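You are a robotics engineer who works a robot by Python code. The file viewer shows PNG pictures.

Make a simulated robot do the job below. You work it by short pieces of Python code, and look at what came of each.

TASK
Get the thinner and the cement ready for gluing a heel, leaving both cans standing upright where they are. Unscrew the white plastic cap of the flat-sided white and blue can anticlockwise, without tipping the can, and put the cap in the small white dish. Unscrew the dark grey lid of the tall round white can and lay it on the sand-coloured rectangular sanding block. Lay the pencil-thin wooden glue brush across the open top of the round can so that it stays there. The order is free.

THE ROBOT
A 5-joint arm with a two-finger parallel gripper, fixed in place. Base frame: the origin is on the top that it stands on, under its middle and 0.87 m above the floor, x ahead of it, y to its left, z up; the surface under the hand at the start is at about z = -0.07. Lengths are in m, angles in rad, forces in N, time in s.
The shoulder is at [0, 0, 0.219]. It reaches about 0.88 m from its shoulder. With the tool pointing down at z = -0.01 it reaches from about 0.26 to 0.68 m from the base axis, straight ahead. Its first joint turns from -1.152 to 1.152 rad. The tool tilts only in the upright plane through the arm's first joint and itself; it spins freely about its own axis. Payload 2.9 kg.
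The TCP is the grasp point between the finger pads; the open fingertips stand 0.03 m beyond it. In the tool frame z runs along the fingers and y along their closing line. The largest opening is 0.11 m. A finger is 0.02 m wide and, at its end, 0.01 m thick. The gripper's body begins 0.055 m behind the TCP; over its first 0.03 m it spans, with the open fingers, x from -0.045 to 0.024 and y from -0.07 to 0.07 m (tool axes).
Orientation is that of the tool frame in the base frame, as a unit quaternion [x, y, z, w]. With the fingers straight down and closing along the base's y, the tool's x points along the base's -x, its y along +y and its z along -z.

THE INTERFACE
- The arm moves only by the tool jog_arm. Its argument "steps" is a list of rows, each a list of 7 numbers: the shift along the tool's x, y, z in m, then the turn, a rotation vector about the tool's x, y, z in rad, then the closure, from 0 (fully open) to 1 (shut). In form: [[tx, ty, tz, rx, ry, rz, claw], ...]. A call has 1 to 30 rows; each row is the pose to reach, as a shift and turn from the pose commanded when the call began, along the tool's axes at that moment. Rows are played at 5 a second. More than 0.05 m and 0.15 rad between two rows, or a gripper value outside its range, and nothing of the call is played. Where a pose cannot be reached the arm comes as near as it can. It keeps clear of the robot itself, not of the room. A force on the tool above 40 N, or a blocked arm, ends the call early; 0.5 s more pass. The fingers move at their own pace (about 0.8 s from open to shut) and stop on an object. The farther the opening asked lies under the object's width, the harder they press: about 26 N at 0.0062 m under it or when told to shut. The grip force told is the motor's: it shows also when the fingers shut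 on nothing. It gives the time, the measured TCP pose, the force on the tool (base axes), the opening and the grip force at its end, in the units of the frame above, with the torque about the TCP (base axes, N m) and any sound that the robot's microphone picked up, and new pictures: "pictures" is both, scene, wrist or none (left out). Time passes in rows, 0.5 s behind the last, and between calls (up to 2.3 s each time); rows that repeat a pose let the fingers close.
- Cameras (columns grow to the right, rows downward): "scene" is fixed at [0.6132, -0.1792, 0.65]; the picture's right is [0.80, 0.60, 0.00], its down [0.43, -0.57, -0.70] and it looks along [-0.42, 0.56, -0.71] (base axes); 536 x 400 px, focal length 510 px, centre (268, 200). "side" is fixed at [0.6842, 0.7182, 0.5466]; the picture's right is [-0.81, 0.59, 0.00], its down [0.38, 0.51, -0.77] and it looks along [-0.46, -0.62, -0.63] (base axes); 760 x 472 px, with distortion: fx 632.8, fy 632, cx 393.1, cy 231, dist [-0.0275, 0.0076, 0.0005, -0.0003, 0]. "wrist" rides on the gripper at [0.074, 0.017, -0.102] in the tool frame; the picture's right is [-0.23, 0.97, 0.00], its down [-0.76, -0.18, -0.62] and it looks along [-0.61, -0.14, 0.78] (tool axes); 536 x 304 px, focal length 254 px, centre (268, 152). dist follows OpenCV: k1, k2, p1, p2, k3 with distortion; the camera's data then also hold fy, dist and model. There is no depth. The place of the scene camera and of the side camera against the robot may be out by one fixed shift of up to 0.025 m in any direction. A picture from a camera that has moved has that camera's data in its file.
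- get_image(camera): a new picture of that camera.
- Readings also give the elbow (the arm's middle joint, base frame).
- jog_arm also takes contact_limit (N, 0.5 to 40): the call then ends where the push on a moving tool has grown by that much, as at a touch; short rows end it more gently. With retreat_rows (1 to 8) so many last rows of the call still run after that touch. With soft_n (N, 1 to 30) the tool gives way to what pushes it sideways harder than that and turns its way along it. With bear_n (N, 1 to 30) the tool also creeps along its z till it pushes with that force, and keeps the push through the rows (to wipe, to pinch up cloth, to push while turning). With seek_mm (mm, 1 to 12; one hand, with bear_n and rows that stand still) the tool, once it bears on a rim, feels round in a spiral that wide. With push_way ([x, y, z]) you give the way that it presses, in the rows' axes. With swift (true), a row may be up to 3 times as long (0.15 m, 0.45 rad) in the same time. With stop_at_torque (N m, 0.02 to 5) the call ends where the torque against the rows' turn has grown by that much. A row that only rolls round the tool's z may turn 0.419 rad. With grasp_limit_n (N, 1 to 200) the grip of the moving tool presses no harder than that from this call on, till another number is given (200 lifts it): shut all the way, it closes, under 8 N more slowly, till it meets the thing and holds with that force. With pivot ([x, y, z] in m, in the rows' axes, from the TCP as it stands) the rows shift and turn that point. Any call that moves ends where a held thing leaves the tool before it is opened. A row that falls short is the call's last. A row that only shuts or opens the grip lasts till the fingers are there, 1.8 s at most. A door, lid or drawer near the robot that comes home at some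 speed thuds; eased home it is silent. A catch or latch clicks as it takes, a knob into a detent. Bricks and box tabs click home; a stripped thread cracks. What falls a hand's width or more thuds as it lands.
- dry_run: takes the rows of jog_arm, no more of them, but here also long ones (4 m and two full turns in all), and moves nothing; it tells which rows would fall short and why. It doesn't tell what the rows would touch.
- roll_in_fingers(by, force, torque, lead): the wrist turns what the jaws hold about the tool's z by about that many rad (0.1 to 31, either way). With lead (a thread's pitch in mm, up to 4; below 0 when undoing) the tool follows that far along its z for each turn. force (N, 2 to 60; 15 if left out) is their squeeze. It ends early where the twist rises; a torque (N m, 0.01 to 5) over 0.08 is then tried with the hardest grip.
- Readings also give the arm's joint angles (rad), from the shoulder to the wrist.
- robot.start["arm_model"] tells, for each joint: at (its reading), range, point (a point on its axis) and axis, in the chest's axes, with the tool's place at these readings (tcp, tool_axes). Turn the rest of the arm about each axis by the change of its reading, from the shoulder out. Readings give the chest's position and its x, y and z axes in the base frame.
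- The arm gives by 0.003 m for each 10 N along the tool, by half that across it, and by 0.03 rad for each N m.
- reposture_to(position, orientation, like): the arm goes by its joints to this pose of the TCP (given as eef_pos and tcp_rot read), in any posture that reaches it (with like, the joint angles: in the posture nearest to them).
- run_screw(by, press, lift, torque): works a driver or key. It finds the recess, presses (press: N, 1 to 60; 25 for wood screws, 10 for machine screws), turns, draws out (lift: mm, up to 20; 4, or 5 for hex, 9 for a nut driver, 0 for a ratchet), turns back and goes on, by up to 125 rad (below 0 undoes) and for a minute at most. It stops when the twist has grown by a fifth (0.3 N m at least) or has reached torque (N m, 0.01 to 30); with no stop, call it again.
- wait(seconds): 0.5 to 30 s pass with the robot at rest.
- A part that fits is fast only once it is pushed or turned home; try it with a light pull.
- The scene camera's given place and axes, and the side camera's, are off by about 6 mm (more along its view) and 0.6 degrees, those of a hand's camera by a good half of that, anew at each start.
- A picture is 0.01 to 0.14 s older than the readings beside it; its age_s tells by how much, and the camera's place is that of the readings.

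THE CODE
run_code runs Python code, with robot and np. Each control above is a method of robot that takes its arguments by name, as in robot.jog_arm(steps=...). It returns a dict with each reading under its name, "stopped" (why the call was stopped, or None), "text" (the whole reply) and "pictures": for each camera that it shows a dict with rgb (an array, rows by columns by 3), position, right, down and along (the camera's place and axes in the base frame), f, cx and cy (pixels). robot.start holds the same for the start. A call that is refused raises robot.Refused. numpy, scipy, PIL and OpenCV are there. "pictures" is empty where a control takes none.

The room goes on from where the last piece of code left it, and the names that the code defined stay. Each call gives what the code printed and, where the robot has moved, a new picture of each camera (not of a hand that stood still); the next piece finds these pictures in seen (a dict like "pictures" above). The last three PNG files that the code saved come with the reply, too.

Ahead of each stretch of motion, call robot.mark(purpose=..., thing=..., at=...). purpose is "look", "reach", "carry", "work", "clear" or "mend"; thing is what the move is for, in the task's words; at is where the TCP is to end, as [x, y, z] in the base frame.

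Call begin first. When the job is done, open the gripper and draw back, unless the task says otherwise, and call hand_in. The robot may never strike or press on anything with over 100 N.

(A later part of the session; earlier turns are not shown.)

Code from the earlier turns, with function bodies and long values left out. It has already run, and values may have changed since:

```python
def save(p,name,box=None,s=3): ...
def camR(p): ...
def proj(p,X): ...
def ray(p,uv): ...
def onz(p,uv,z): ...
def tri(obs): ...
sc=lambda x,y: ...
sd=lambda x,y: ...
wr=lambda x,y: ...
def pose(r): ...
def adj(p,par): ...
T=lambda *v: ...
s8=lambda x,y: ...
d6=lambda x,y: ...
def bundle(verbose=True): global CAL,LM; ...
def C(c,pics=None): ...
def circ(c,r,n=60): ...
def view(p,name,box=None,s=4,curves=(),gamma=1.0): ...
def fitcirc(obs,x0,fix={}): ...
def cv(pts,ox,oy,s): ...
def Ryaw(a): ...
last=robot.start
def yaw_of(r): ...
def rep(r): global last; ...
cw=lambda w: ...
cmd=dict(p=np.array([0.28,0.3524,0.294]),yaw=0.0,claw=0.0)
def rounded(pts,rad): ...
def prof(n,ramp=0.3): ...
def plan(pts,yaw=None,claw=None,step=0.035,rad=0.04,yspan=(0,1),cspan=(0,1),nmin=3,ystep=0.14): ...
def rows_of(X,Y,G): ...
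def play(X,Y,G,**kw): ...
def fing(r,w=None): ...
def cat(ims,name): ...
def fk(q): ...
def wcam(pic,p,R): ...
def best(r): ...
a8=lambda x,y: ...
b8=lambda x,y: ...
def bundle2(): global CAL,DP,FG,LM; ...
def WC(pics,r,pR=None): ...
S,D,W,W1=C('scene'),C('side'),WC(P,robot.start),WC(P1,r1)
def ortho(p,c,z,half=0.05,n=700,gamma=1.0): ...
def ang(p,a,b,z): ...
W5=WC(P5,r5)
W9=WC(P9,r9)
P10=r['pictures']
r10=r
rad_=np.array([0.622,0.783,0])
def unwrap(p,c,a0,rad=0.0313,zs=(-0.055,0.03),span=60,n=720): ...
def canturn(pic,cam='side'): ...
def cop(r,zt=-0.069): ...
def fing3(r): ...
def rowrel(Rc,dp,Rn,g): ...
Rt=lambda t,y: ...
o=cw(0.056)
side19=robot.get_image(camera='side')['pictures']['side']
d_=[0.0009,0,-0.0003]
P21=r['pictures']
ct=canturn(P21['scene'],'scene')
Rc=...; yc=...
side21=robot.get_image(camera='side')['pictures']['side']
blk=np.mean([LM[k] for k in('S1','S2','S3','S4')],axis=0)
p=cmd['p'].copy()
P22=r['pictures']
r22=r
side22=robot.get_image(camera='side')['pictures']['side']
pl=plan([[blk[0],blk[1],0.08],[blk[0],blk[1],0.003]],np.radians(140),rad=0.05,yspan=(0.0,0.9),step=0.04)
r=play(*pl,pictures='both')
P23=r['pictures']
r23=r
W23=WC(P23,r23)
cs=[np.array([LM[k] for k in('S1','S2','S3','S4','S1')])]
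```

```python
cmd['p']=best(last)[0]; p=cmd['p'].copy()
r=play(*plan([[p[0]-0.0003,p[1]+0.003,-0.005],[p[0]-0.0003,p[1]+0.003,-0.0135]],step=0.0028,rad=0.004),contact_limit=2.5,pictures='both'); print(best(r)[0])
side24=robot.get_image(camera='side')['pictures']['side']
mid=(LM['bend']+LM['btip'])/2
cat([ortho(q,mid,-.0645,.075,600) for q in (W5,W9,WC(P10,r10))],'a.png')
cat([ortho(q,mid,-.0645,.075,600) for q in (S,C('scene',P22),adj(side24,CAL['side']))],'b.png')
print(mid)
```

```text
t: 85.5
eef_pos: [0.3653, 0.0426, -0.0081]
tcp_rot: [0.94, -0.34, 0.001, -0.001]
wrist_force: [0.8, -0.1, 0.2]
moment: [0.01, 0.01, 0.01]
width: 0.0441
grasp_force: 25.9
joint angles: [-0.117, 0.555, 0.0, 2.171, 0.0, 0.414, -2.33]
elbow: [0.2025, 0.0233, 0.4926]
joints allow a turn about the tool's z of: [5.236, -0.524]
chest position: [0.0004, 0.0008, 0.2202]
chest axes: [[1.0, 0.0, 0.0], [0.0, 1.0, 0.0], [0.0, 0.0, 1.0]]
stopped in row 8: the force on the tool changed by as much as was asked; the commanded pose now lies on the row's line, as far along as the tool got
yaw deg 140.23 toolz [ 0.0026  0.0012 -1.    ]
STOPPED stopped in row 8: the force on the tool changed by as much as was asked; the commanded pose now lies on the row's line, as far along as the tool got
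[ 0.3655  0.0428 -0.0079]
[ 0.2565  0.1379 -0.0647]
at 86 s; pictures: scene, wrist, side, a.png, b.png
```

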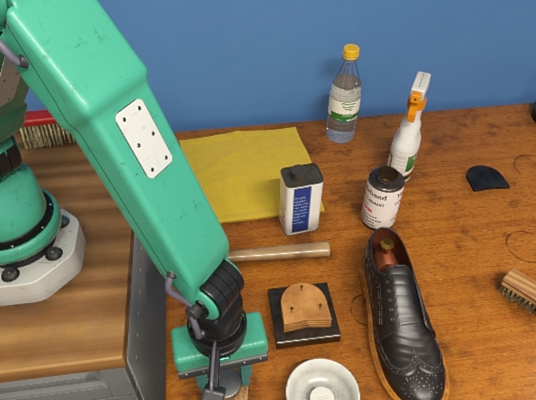

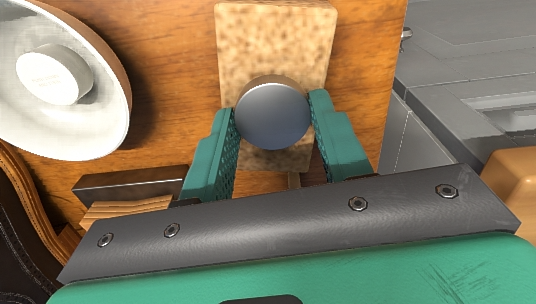

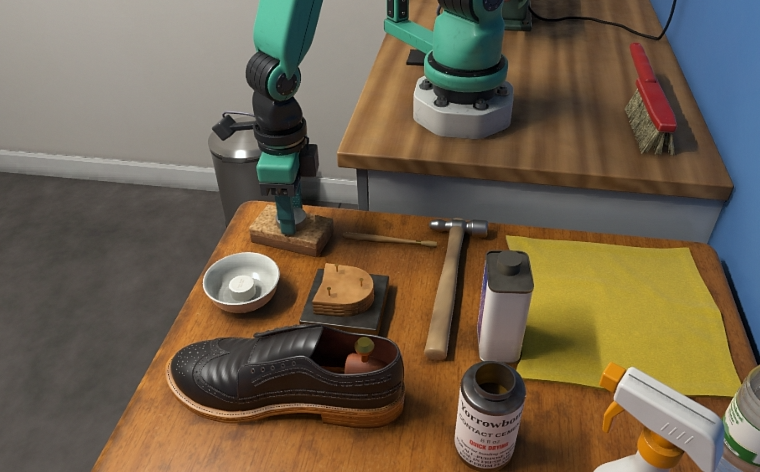

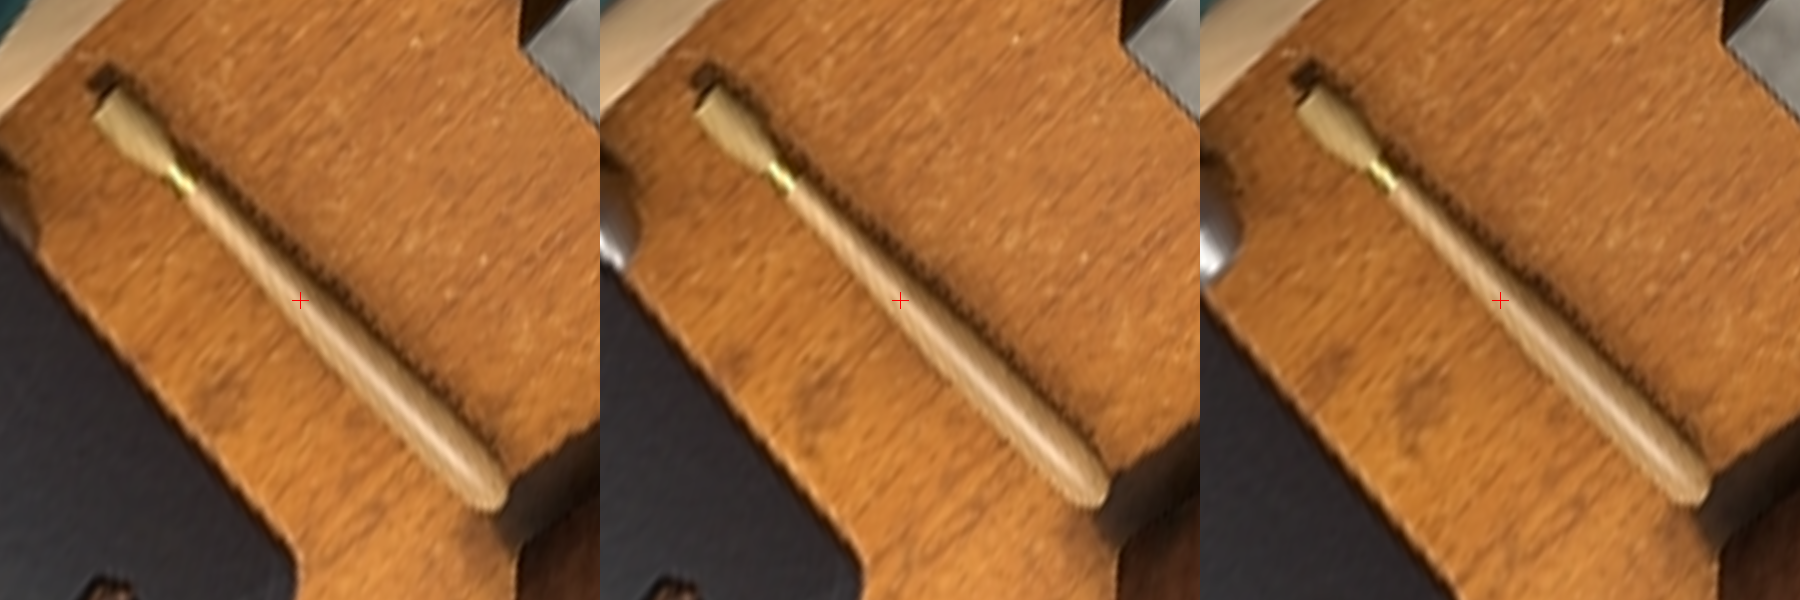

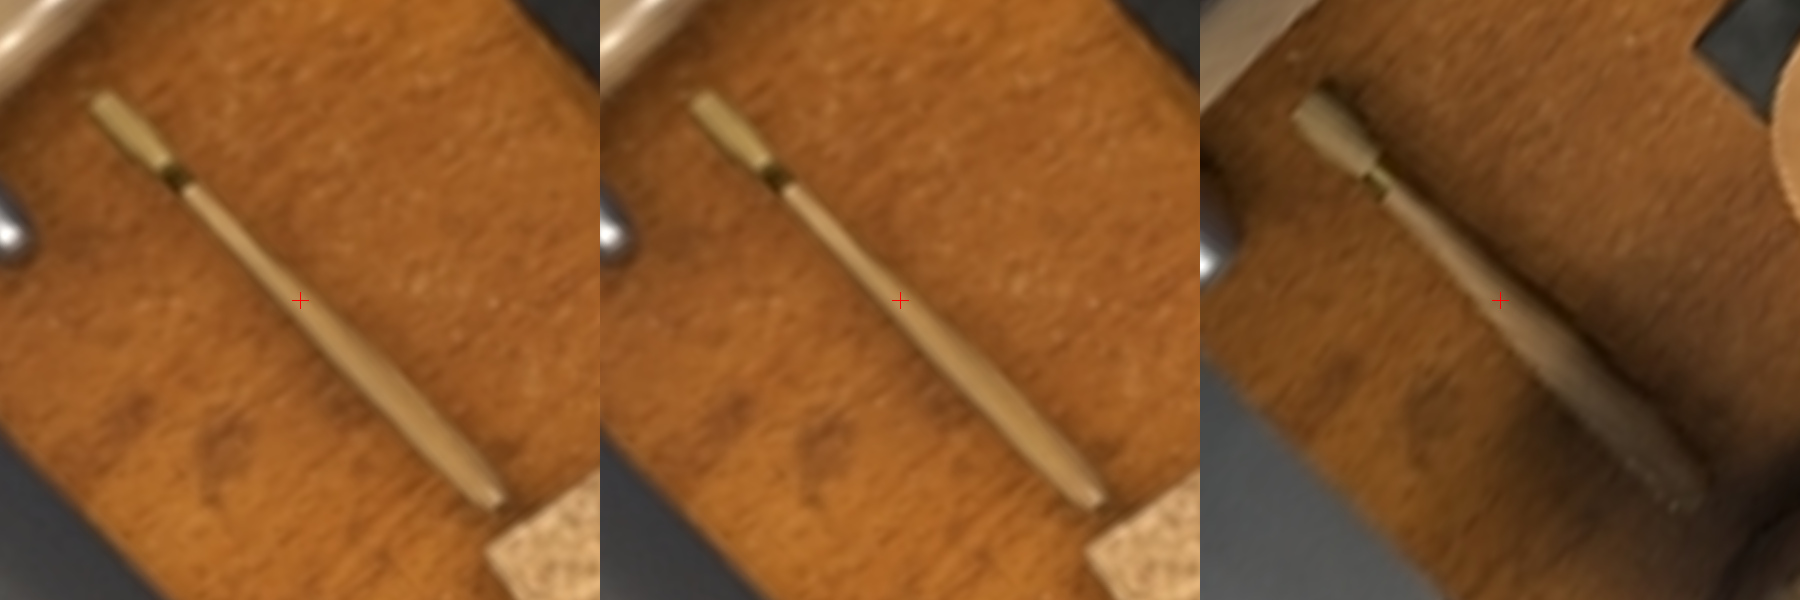

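```python
bdir=np.array([np.cos(np.radians(134.3)),np.sin(np.radians(134.3)),0])
bg=mid-0.008*bdir; print(bg)
cmd['p']=best(last)[0]; cmd['yaw']=np.radians(140); p=cmd['p'].copy()
robot.mark(purpose="clear",thing="dark grey lid on the sanding block",at=[float(p[0]),float(p[1]),0.02])
cmd['claw']=cw(0.056)
pl=plan([[p[0],p[1],0.035],[bg[0],bg[1],0.025],[bg[0],bg[1],-0.015]],np.radians(134.3),cw(0.032),rad=0.03,cspan=(0.35,0.75),step=0.03)
print(robot.dry_run(steps=rows_of(*pl))['text'])
r=play([p],[cmd['yaw']],[cw(0.056)])
robot.mark(purpose="reach",thing="wooden glue brush",at=[float(bg[0]),float(bg[1]),-0.038])
r=play(*pl,pictures='both'); print(best(r)[0])
P25=r['pictures']; r25=r; W25=WC(P25,r25)
cat([ortho(W25,best(r)[0],-.0645,.08,960)],'a.png')
```

```text
[ 0.2621  0.1322 -0.0647]
every row is in reach
t: 86.0
eef_pos: [0.3653, 0.0425, -0.0081]
tcp_rot: [0.939, -0.343, 0.002, 0.0]
wrist_force: [-0.6, 0.1, 0.5]
mean force: [0.03, 0.03, 0.04]
moment: [0.0, -0.01, 0.0]
width: 0.0562
grasp_force: 0.1
joint angles: [-0.117, 0.555, 0.0, 2.171, 0.0, 0.414, -2.321]
elbow: [0.2025, 0.0233, 0.4926]
joints allow a turn about the tool's z of: [5.236, -0.524]
chest position: [0.0004, 0.0008, 0.2202]
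chest axes: [[1.0, 0.0, 0.0], [0.0, 1.0, 0.0], [0.0, 0.0, 1.0]]
yaw deg 139.87 toolz [ 0.0038 -0.0014 -1.    ]
t: 88.5
eef_pos: [0.2618, 0.1321, -0.0134]
tcp_rot: [0.922, -0.388, 0.0, 0.001]
wrist_force: [0.1, 0.2, -0.5]
moment: [-0.02, 0.02, -0.04]
width: 0.0323
grasp_force: 0.0
joint angles: [-0.469, 0.471, 0.0, 2.419, 0.0, 0.251, -1.874]
elbow: [0.1599, 0.0806, 0.5054]
joints allow a turn about the tool's z of: [4.887, -1.047]
chest position: [0.0004, 0.0008, 0.2202]
chest axes: [[1.0, 0.0, 0.0], [0.0, 1.0, 0.0], [0.0, 0.0, 1.0]]
yaw deg 134.35 toolz [-0.0008 -0.0018 -1.    ]
[ 0.2617  0.1323 -0.0139]
at 88 s; pictures: scene, wrist, side, a.png
```

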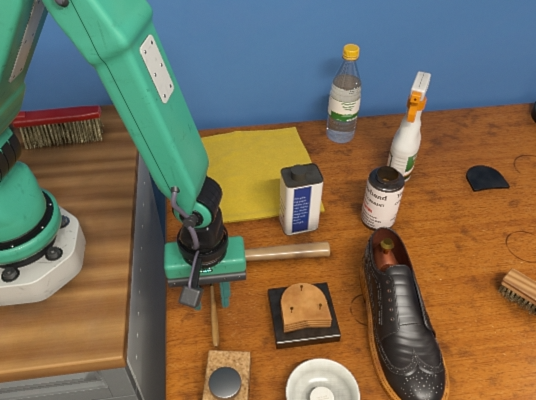

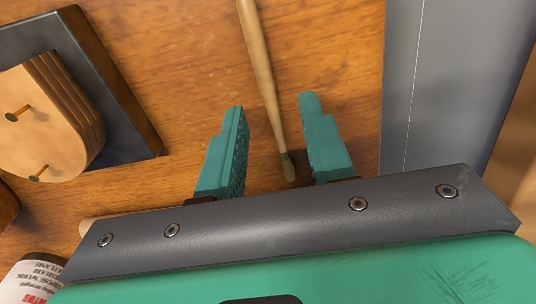

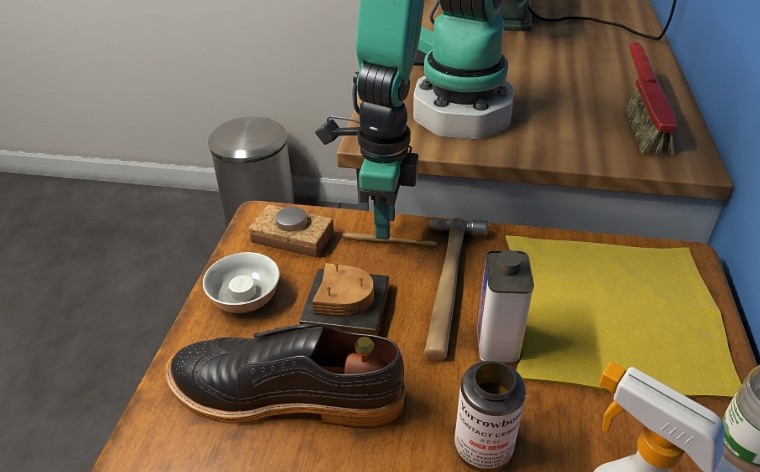

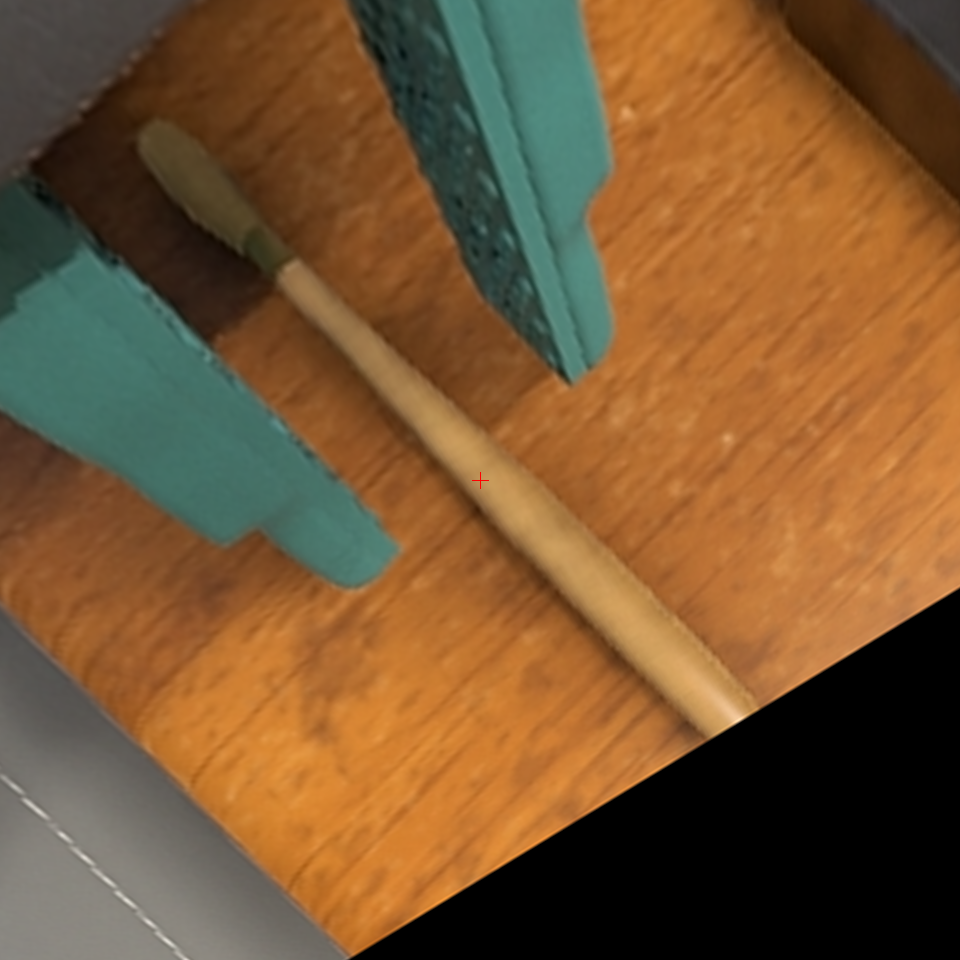

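```python
def o2uv(p,c,z,half,n,px): return proj(p,[c[0]+(px[0]/(n-1)*2-1)*half,c[1]-(px[1]/(n-1)*2-1)*half,z])[0]
c25=best(r25)[0]; W10=WC(P10,r10)
for a,b,b5,b10 in [((627,113),(417,37),(417,41),(419,37)),((727,438),(485,257),(484,260),(486,253)),((287,266),(190,188),(190,192),(192,185))]:
    print(tri([(W25,o2uv(W25,c25,-.0645,.08,960,a)),(W9,o2uv(W9,mid,-.0645,.075,600,b)),(W5,o2uv(W5,mid,-.0645,.075,600,b5)),(W10,o2uv(W10,mid,-.0645,.075,600,b10))]))
side25=robot.get_image(camera='side')['pictures']['side']
D25=adj(side25,CAL['side']); S25=C('scene',P25); W22=WC(P22,r22)
cc=np.array([0.3745,0.473,0.049])
cat([ortho(q,cc,cc[2],.035,600,gamma=.6) for q in (D25,S25,W22)],'a.png')
```

```text
(array([ 0.2852,  0.1985, -0.0706]), [array([0.4, 0.2]), array([ 0.4, -0.1]), array([-0.2, -0.5]), array([0.1, 0.3])])
(array([ 0.3025,  0.1423, -0.0709]), [array([0.6, 0.4]), array([ 0. , -0.1]), array([-0.2, -0.6]), array([0.5, 0.4])])
(array([ 0.2299,  0.1671, -0.0631]), [array([0.3, 0.3]), array([ 0.2, -0.2]), array([-0.4, -0.4]), array([0.3, 0.3])])
at 88 s; pictures: a.png
```

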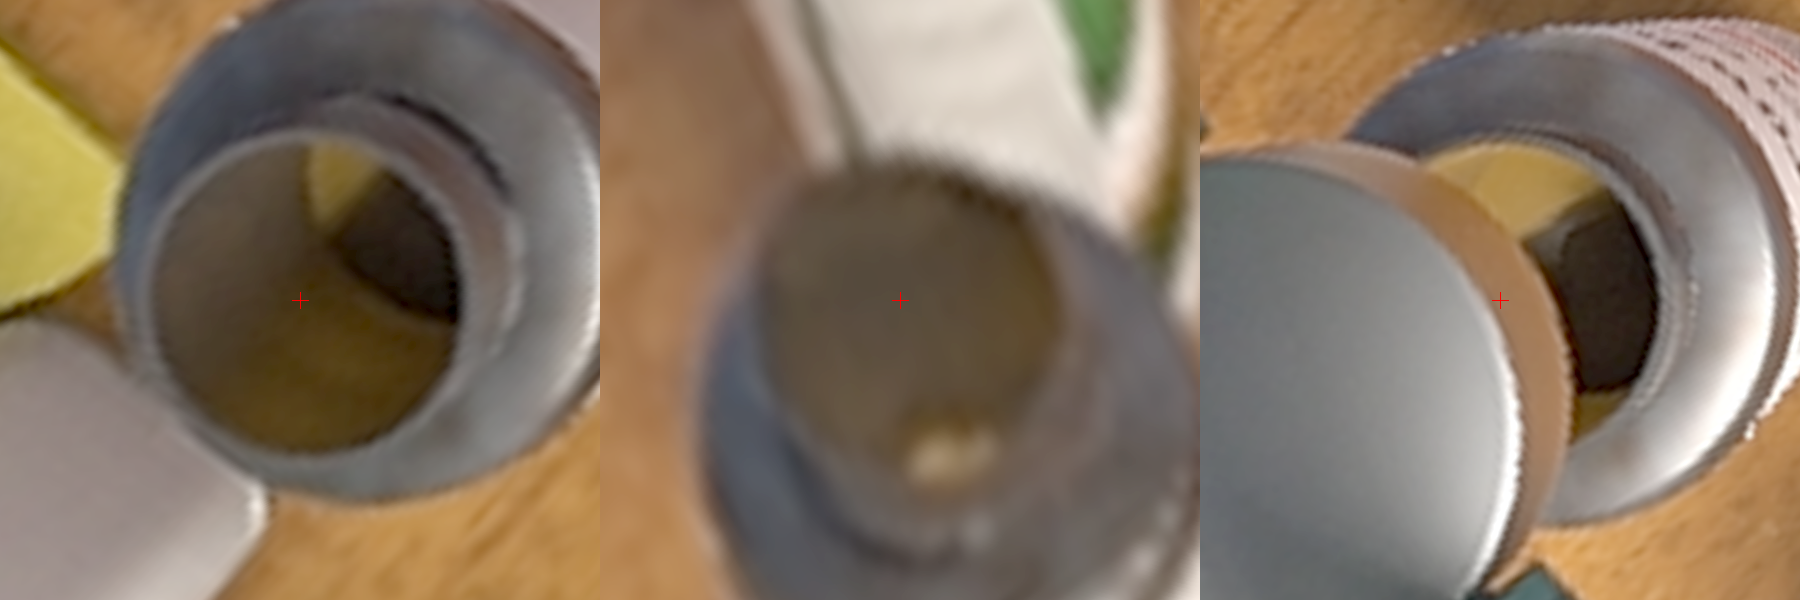

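```python
cmd['p']=best(last)[0]; p=cmd['p'].copy()
X,Y,G=plan([[p[0]+0.0003,p[1]+0.0004,-0.0383]],claw=cw(0.024),step=0.008)
r=play(X,Y,G,contact_limit=4); print(best(r)[0])
if not r['stopped'] and best(r)[0][2]<-0.0368:
    r=play([cmd['p']],[cmd['yaw']],[1.0],grasp_limit_n=10,pictures='both'); print(best(r)[0])
    P26=r['pictures']; r26=r; W26=WC(P26,r26)
    side26=robot.get_image(camera='side')['pictures']['side']
    cat([view(W26,None,(200,0,360,190),4),view(side26,None,(330,200,450,270),8)],'a.png')
```

```text
t: 90.3
eef_pos: [0.2621, 0.1325, -0.0405]
tcp_rot: [0.922, -0.388, 0.0, 0.001]
wrist_force: [0.0, 0.0, 0.0]
moment: [0.01, -0.01, 0.01]
width: 0.023
grasp_force: 0.0
joint angles: [-0.469, 0.562, 0.0, 2.403, 0.0, 0.178, -1.874]
elbow: [0.1858, 0.091, 0.4921]
joints allow a turn about the tool's z of: [4.887, -1.047]
chest position: [0.0004, 0.0008, 0.2202]
chest axes: [[1.0, 0.0, 0.0], [0.0, 1.0, 0.0], [0.0, 0.0, 1.0]]
yaw deg 134.35 toolz [-0.0008 -0.0018 -1.    ]
[ 0.2622  0.1327 -0.04  ]
t: 91.5
eef_pos: [0.2621, 0.1325, -0.0405]
tcp_rot: [0.922, -0.388, 0.0, 0.001]
wrist_force: [-0.1, 0.0, -0.5]
mean force: [0.06, 0.11, 0.25]
moment: [-0.01, 0.0, 0.0]
width: 0.01
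grasp_force: 10.0
joint angles: [-0.469, 0.562, 0.0, 2.403, 0.0, 0.178, -1.874]
elbow: [0.1858, 0.091, 0.4921]
joints allow a turn about the tool's z of: [4.887, -1.047]
chest position: [0.0004, 0.0008, 0.2202]
chest axes: [[1.0, 0.0, 0.0], [0.0, 1.0, 0.0], [0.0, 0.0, 1.0]]
yaw deg 134.35 toolz [-0.0008 -0.0018 -1.    ]
[ 0.2622  0.1327 -0.04  ]
at 92 s; pictures: scene, wrist, side, a.png
```

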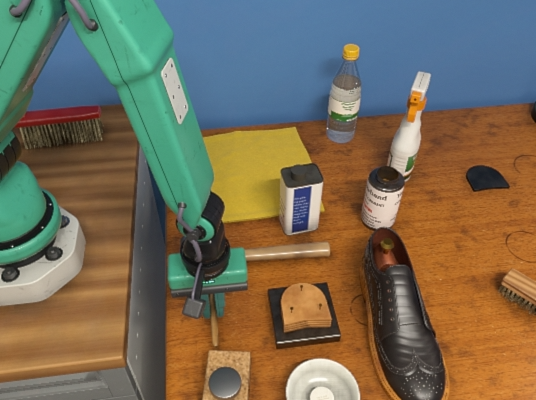

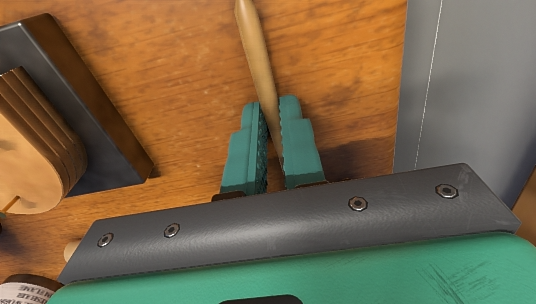

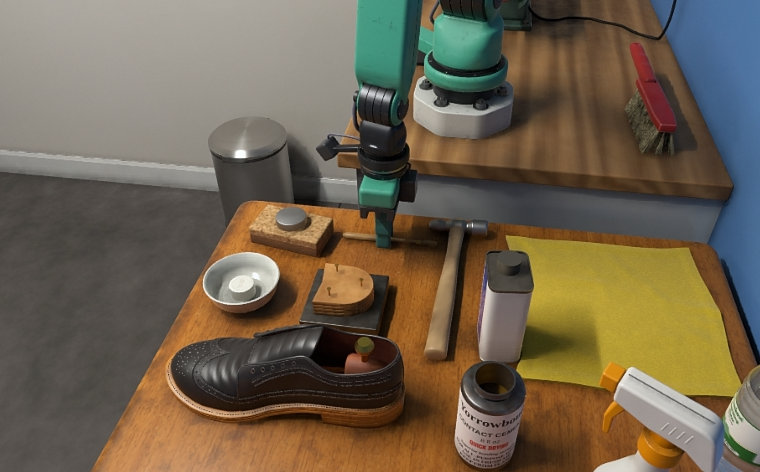

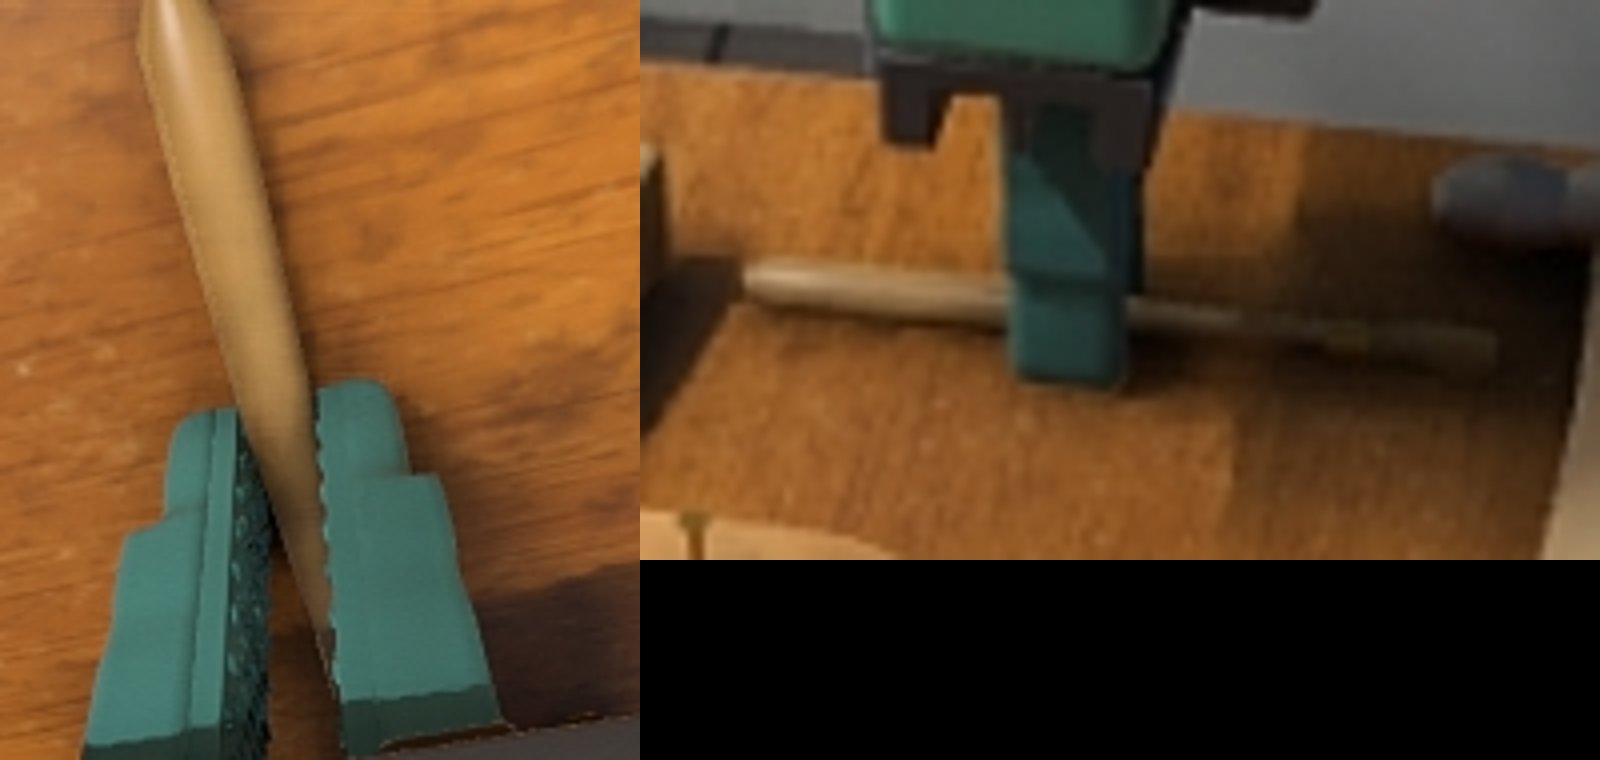

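```python
cmd['p']=best(last)[0]; p=cmd['p'].copy()
robot.mark(purpose="carry",thing="wooden glue brush to the open top of the round can",at=[0.375,0.473,0.078])
pl=plan([[p[0],p[1],0.06],[0.305,0.265,0.135],[0.375,0.473,0.135],[0.375,0.473,0.091]],rad=0.04,step=0.035)
print(pl[0])
r=play(*pl,pictures='both'); print(best(r)[0])
P27=r['pictures']; r27=r; W27=WC(P27,r27); c27=best(r)[0]
side27=robot.get_image(camera='side')['pictures']['side']
cat([ortho(W27,c27,.048,.035),ortho(W27,c27,c27[2]-.025,.07)],'a.png')
cat([view(side27,None,(410,310,600,440),5),view(P27['scene'],None,(345,120,435,235),6)],'b.png')
```

```text
[[ 0.2622  0.1327 -0.0373]
 [ 0.2622  0.1327 -0.0292]
 [ 0.2622  0.1327 -0.0156]
 [ 0.2622  0.1327  0.0033]
 [ 0.2623  0.133   0.0276]
 [ 0.2651  0.1417  0.0557]
 [ 0.2727  0.1653  0.0784]
 [ 0.282   0.1938  0.0947]
 [ 0.2912  0.2224  0.1108]
 [ 0.3007  0.2516  0.1255]
 [ 0.3111  0.2829  0.1336]
 [ 0.3219  0.3152  0.135 ]
 [ 0.3328  0.3475  0.135 ]
 [ 0.3436  0.3798  0.135 ]
 [ 0.3545  0.4121  0.135 ]
 [ 0.364   0.4403  0.1349]
 [ 0.3715  0.4627  0.1299]
 [ 0.3749  0.4728  0.1153]
 [ 0.375   0.473   0.1018]
 [ 0.375   0.473   0.0937]
 [ 0.375   0.473   0.091 ]]
t: 96.4
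eef_pos: [0.3757, 0.4737, 0.0925]
tcp_rot: [0.922, -0.388, 0.0, 0.001]
wrist_force: [-0.8, 0.5, -0.3]
moment: [-0.02, 0.03, 0.03]
width: 0.0103
grasp_force: 9.7
joint angles: [-0.899, 0.895, 0.0, 1.105, 0.0, 1.141, -1.443]
elbow: [0.1769, 0.2203, 0.4061]
joints allow a turn about the tool's z of: [4.363, -1.571]
chest position: [0.0004, 0.0008, 0.2202]
chest axes: [[1.0, 0.0, 0.0], [0.0, 1.0, 0.0], [0.0, 0.0, 1.0]]
yaw deg 134.35 toolz [-0.0008 -0.0018 -1.    ]
[0.3761 0.4736 0.0927]
at 96 s; pictures: scene, wrist, side, a.png, b.png
```

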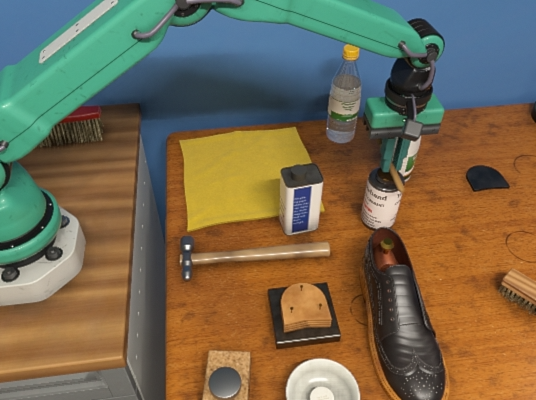

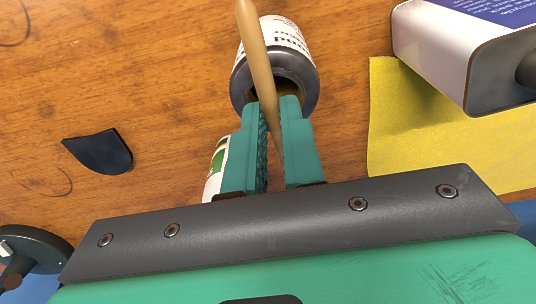

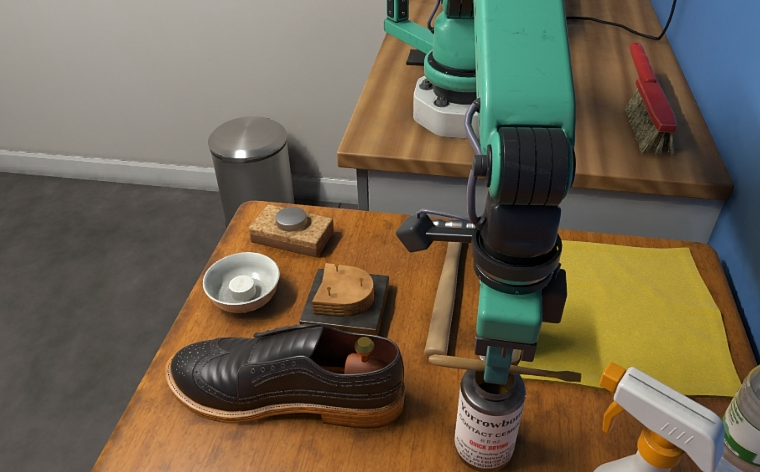

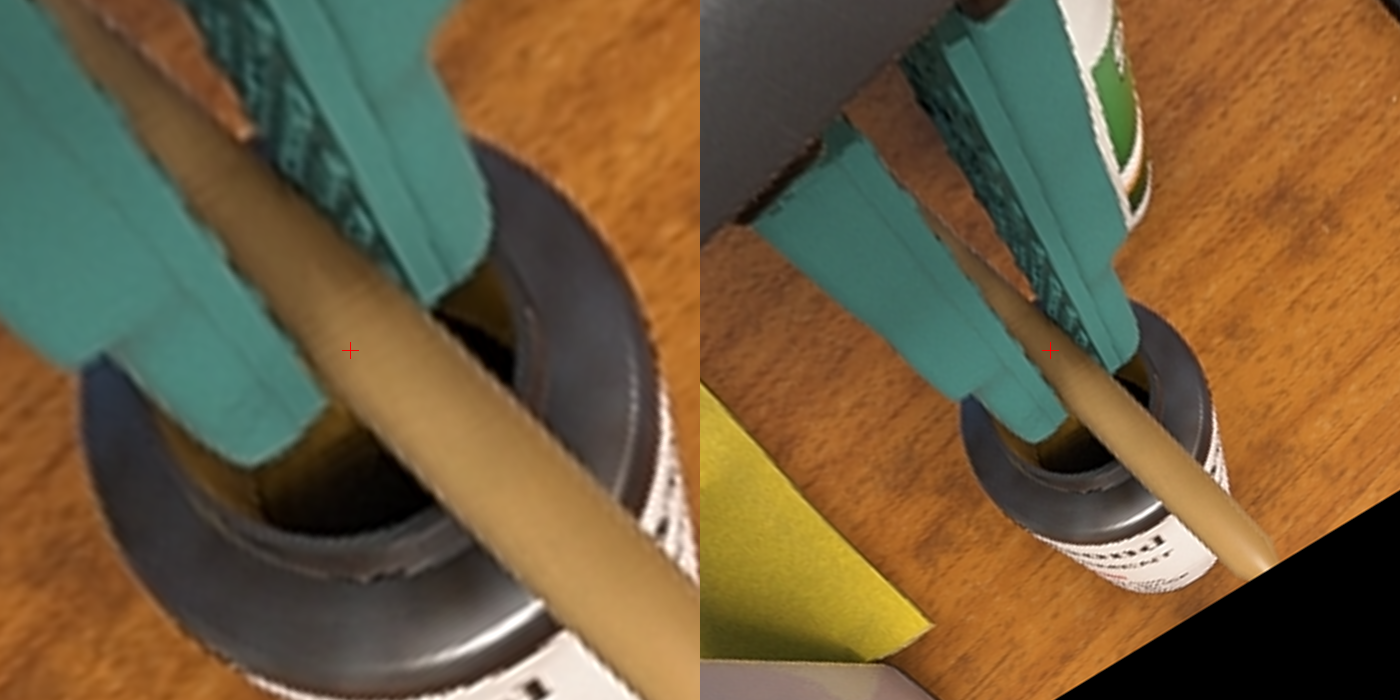

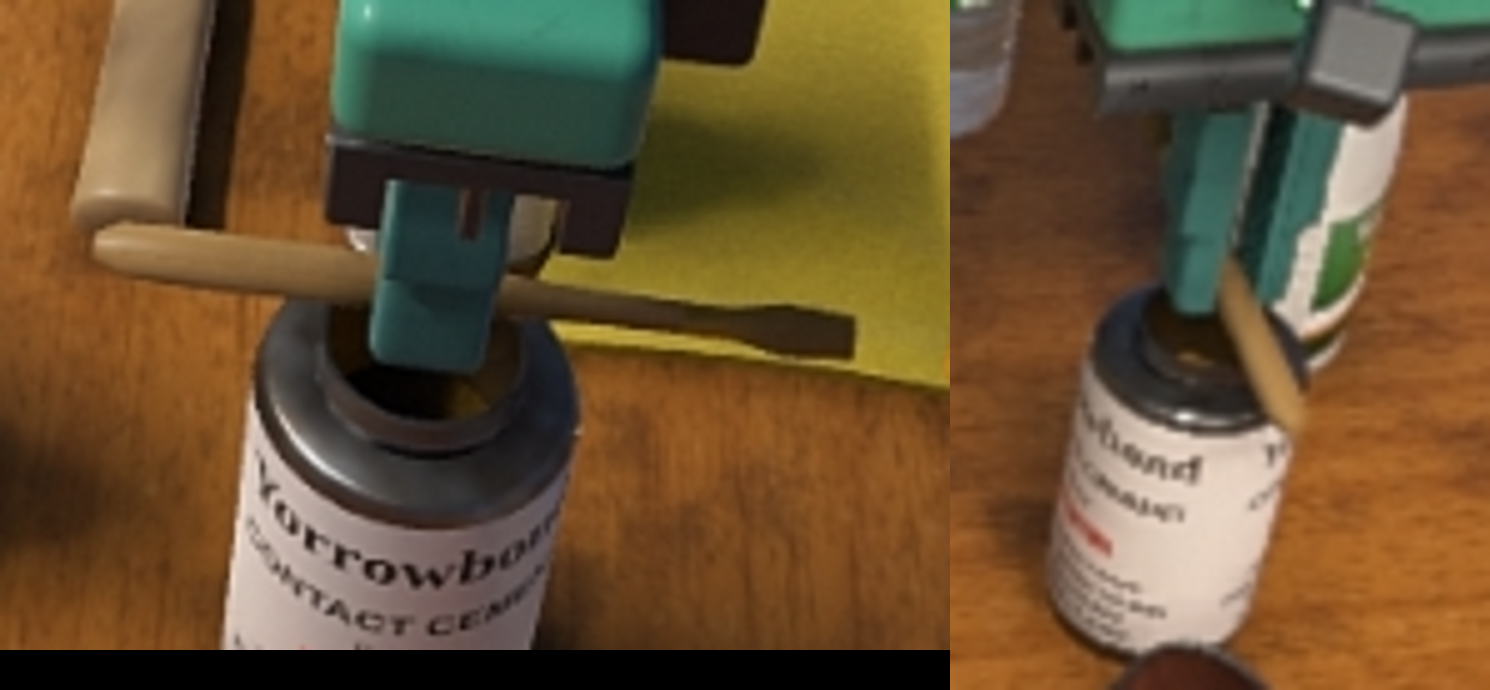

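```python
cmd['p']=c27.copy(); q=c27+[-0.0013,-0.0009,0]
zs=[0.0895,0.086,0.083,0.081,0.080,0.0792,0.0785,0.0778,0.0771,0.0765]
X=[[c27[0]+(q[0]-c27[0])*min(1,(i+1)/2),c27[1]+(q[1]-c27[1])*min(1,(i+1)/2),z] for i,z in enumerate(zs)]
r=play(np.array(X),[cmd['yaw']]*len(X),[1.0]*len(X),contact_limit=2,pictures='both'); print(best(r)[0])
P28=r['pictures']; r28=r; W28=WC(P28,r28); c28=best(r)[0]
side28=robot.get_image(camera='side')['pictures']['side']
cat([ortho(W28,c28,.048,.035),view(P27['wrist'],None,(210,0,340,175),4),view(P28['wrist'],None,(210,0,340,175),4)],'a.png')
cat([view(side28,None,(410,310,600,440),5),view(P28['scene'],None,(345,120,435,235),6)],'b.png')
```

```text
t: 98.3
eef_pos: [0.3737, 0.473, 0.0801]
tcp_rot: [0.922, -0.388, 0.0, 0.002]
wrist_force: [-0.5, 0.3, 0.8]
moment: [0.01, 0.04, -0.03]
width: 0.0103
grasp_force: 9.9
joint angles: [-0.901, 0.906, 0.0, 1.126, 0.0, 1.112, -1.443]
elbow: [0.177, 0.2221, 0.4045]
joints allow a turn about the tool's z of: [4.363, -1.571]
chest position: [0.0004, 0.0008, 0.2202]
chest axes: [[1.0, 0.0, 0.0], [0.0, 1.0, 0.0], [0.0, 0.0, 1.0]]
stopped in row 7: the force on the tool changed by as much as was asked; the commanded pose now lies on the row's line, as far along as the tool got
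yaw deg 134.36 toolz [-0.0016 -0.0037 -1.    ]
STOPPED stopped in row 7: the force on the tool changed by as much as was asked; the commanded pose now lies on the row's line, as far along as the tool got
[0.3739 0.4727 0.0798]
at 98 s; pictures: scene, wrist, side, a.png, b.png
```

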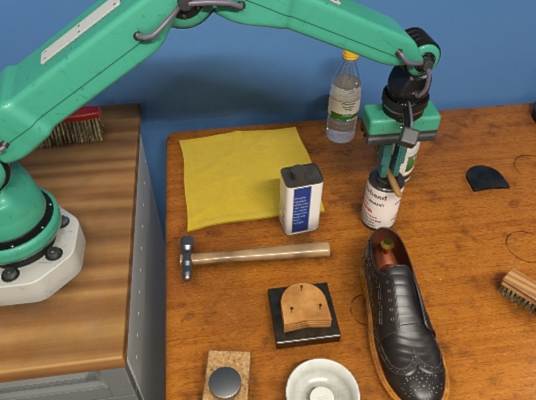

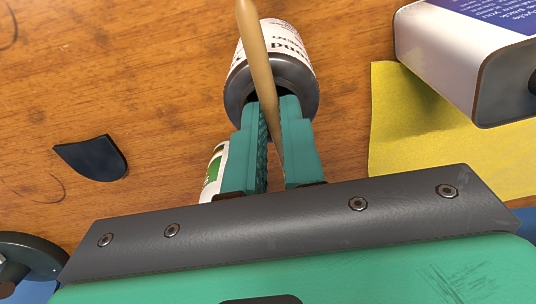

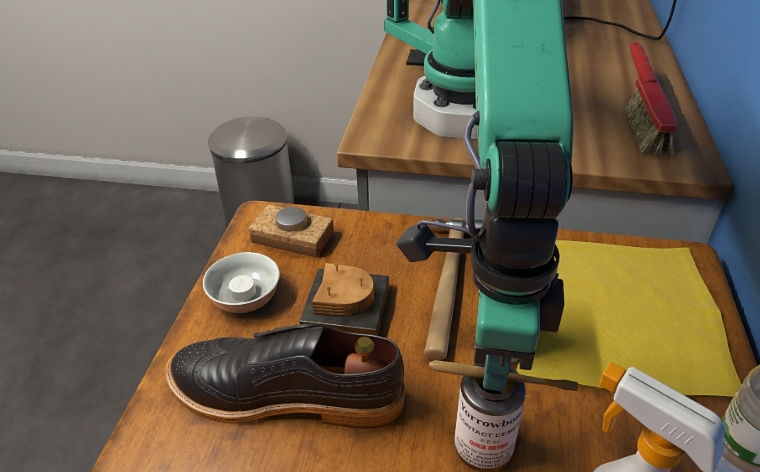

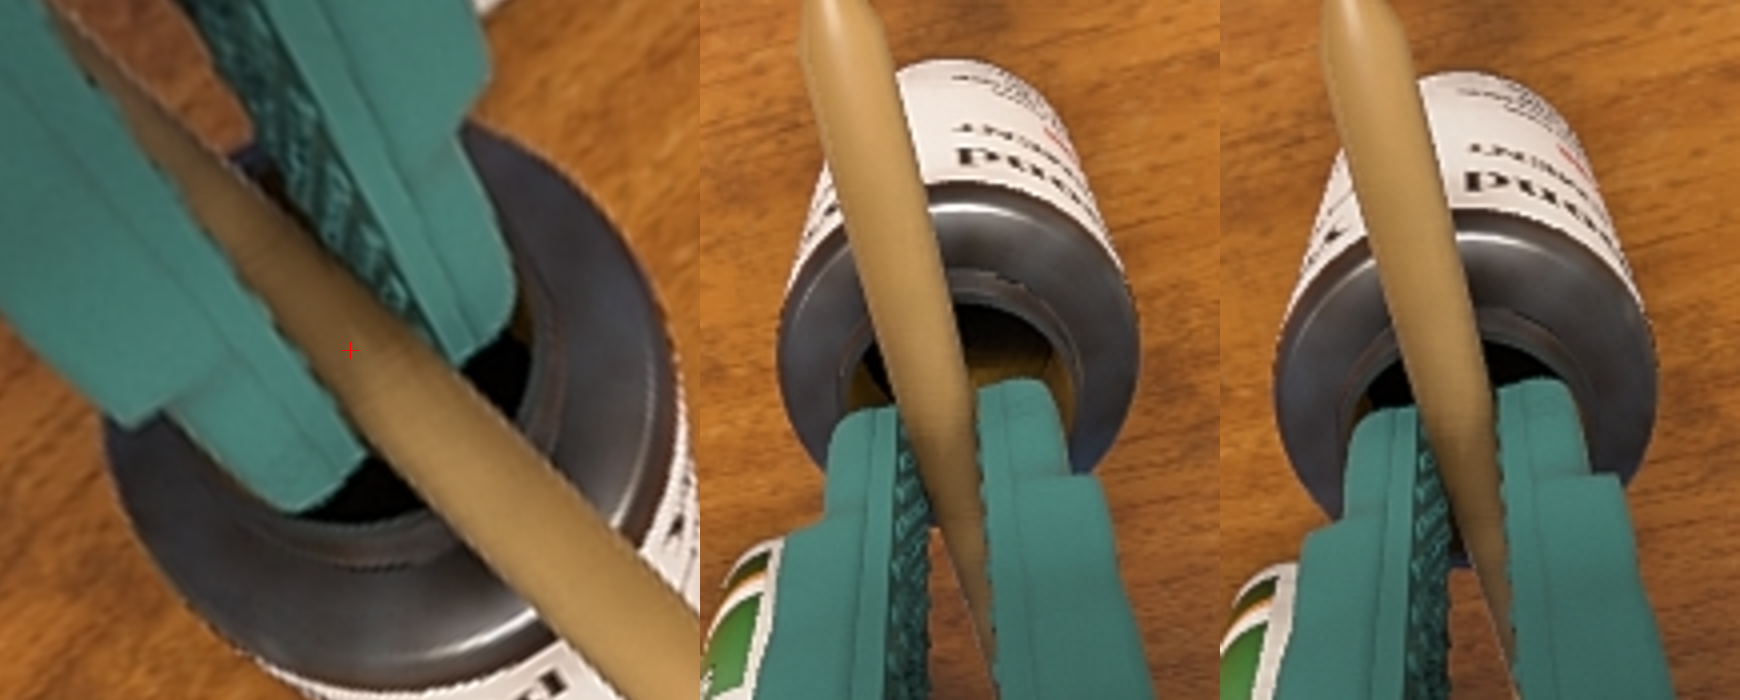

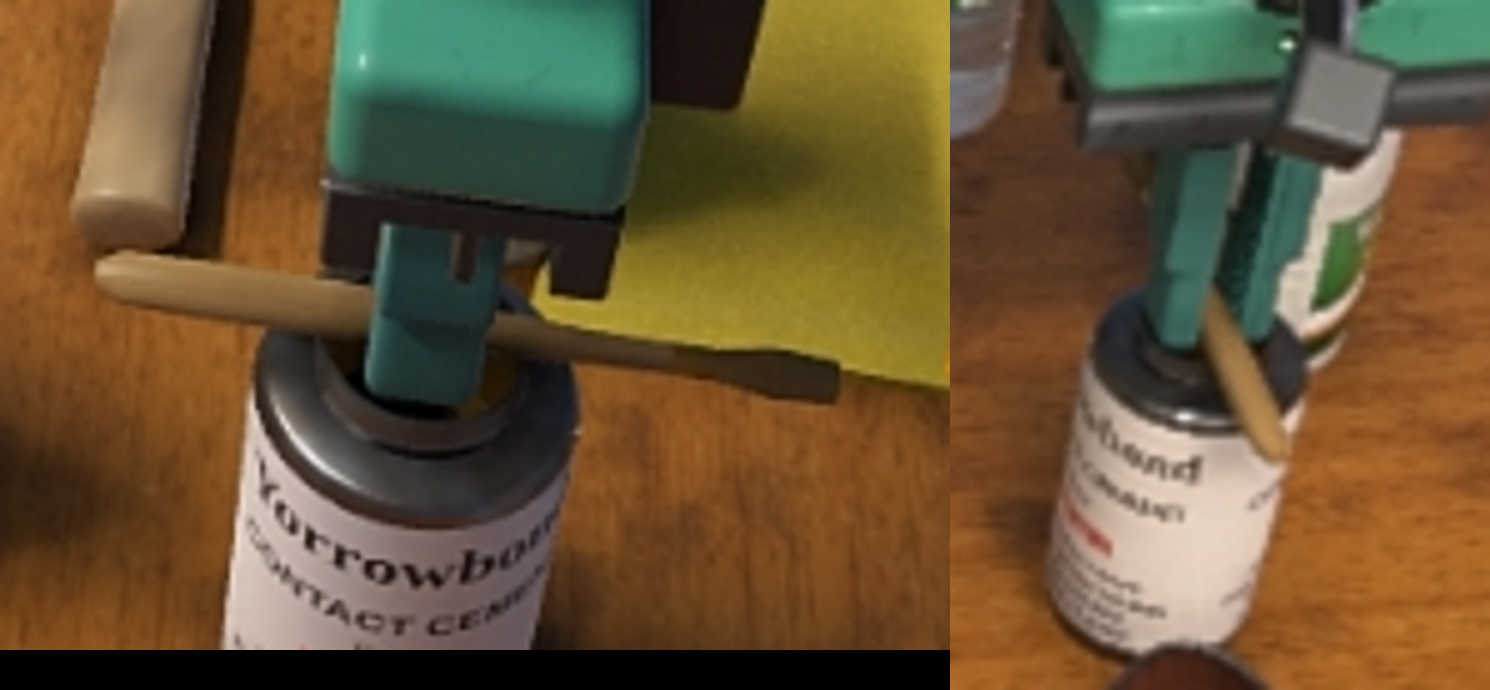

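```python
cmd['p']=c28.copy(); cmd['yaw']=np.radians(134.3)
robot.mark(purpose="clear",thing="wooden glue brush on the round can",at=[float(c28[0]),float(c28[1]),0.15])
r=play([c28],[cmd['yaw']],[cw(0.0165)],pictures='both'); print(best(r)[0])
P29=r['pictures']; r29=r
side29=robot.get_image(camera='side')['pictures']['side']; w29=robot.get_image(camera='wrist')['pictures']['wrist']
cat([view(q,None,(210,0,340,175),4) for q in (P28['wrist'],P29['wrist'],w29)],'a.png')
cat([view(side28,None,(410,310,600,440),4.5),view(side29,None,(410,310,600,440),4.5)],'b.png')
```

```text
t: 98.9
eef_pos: [0.3737, 0.473, 0.0801]
tcp_rot: [0.922, -0.388, 0.0, 0.002]
wrist_force: [-0.2, -0.5, -0.3]
mean force: [0.23, -0.19, 0.44]
moment: [-0.02, -0.03, -0.04]
width: 0.0162
grasp_force: 0.0
joint angles: [-0.901, 0.906, 0.0, 1.126, 0.0, 1.11, -1.443]
elbow: [0.177, 0.2221, 0.4045]
joints allow a turn about the tool's z of: [4.363, -1.571]
chest position: [0.0004, 0.0008, 0.2202]
chest axes: [[1.0, 0.0, 0.0], [0.0, 1.0, 0.0], [0.0, 0.0, 1.0]]
yaw deg 134.36 toolz [-0.0016 -0.0037 -1.    ]
[0.374  0.4729 0.0798]
at 99 s; pictures: scene, wrist, side, a.png, b.png
```

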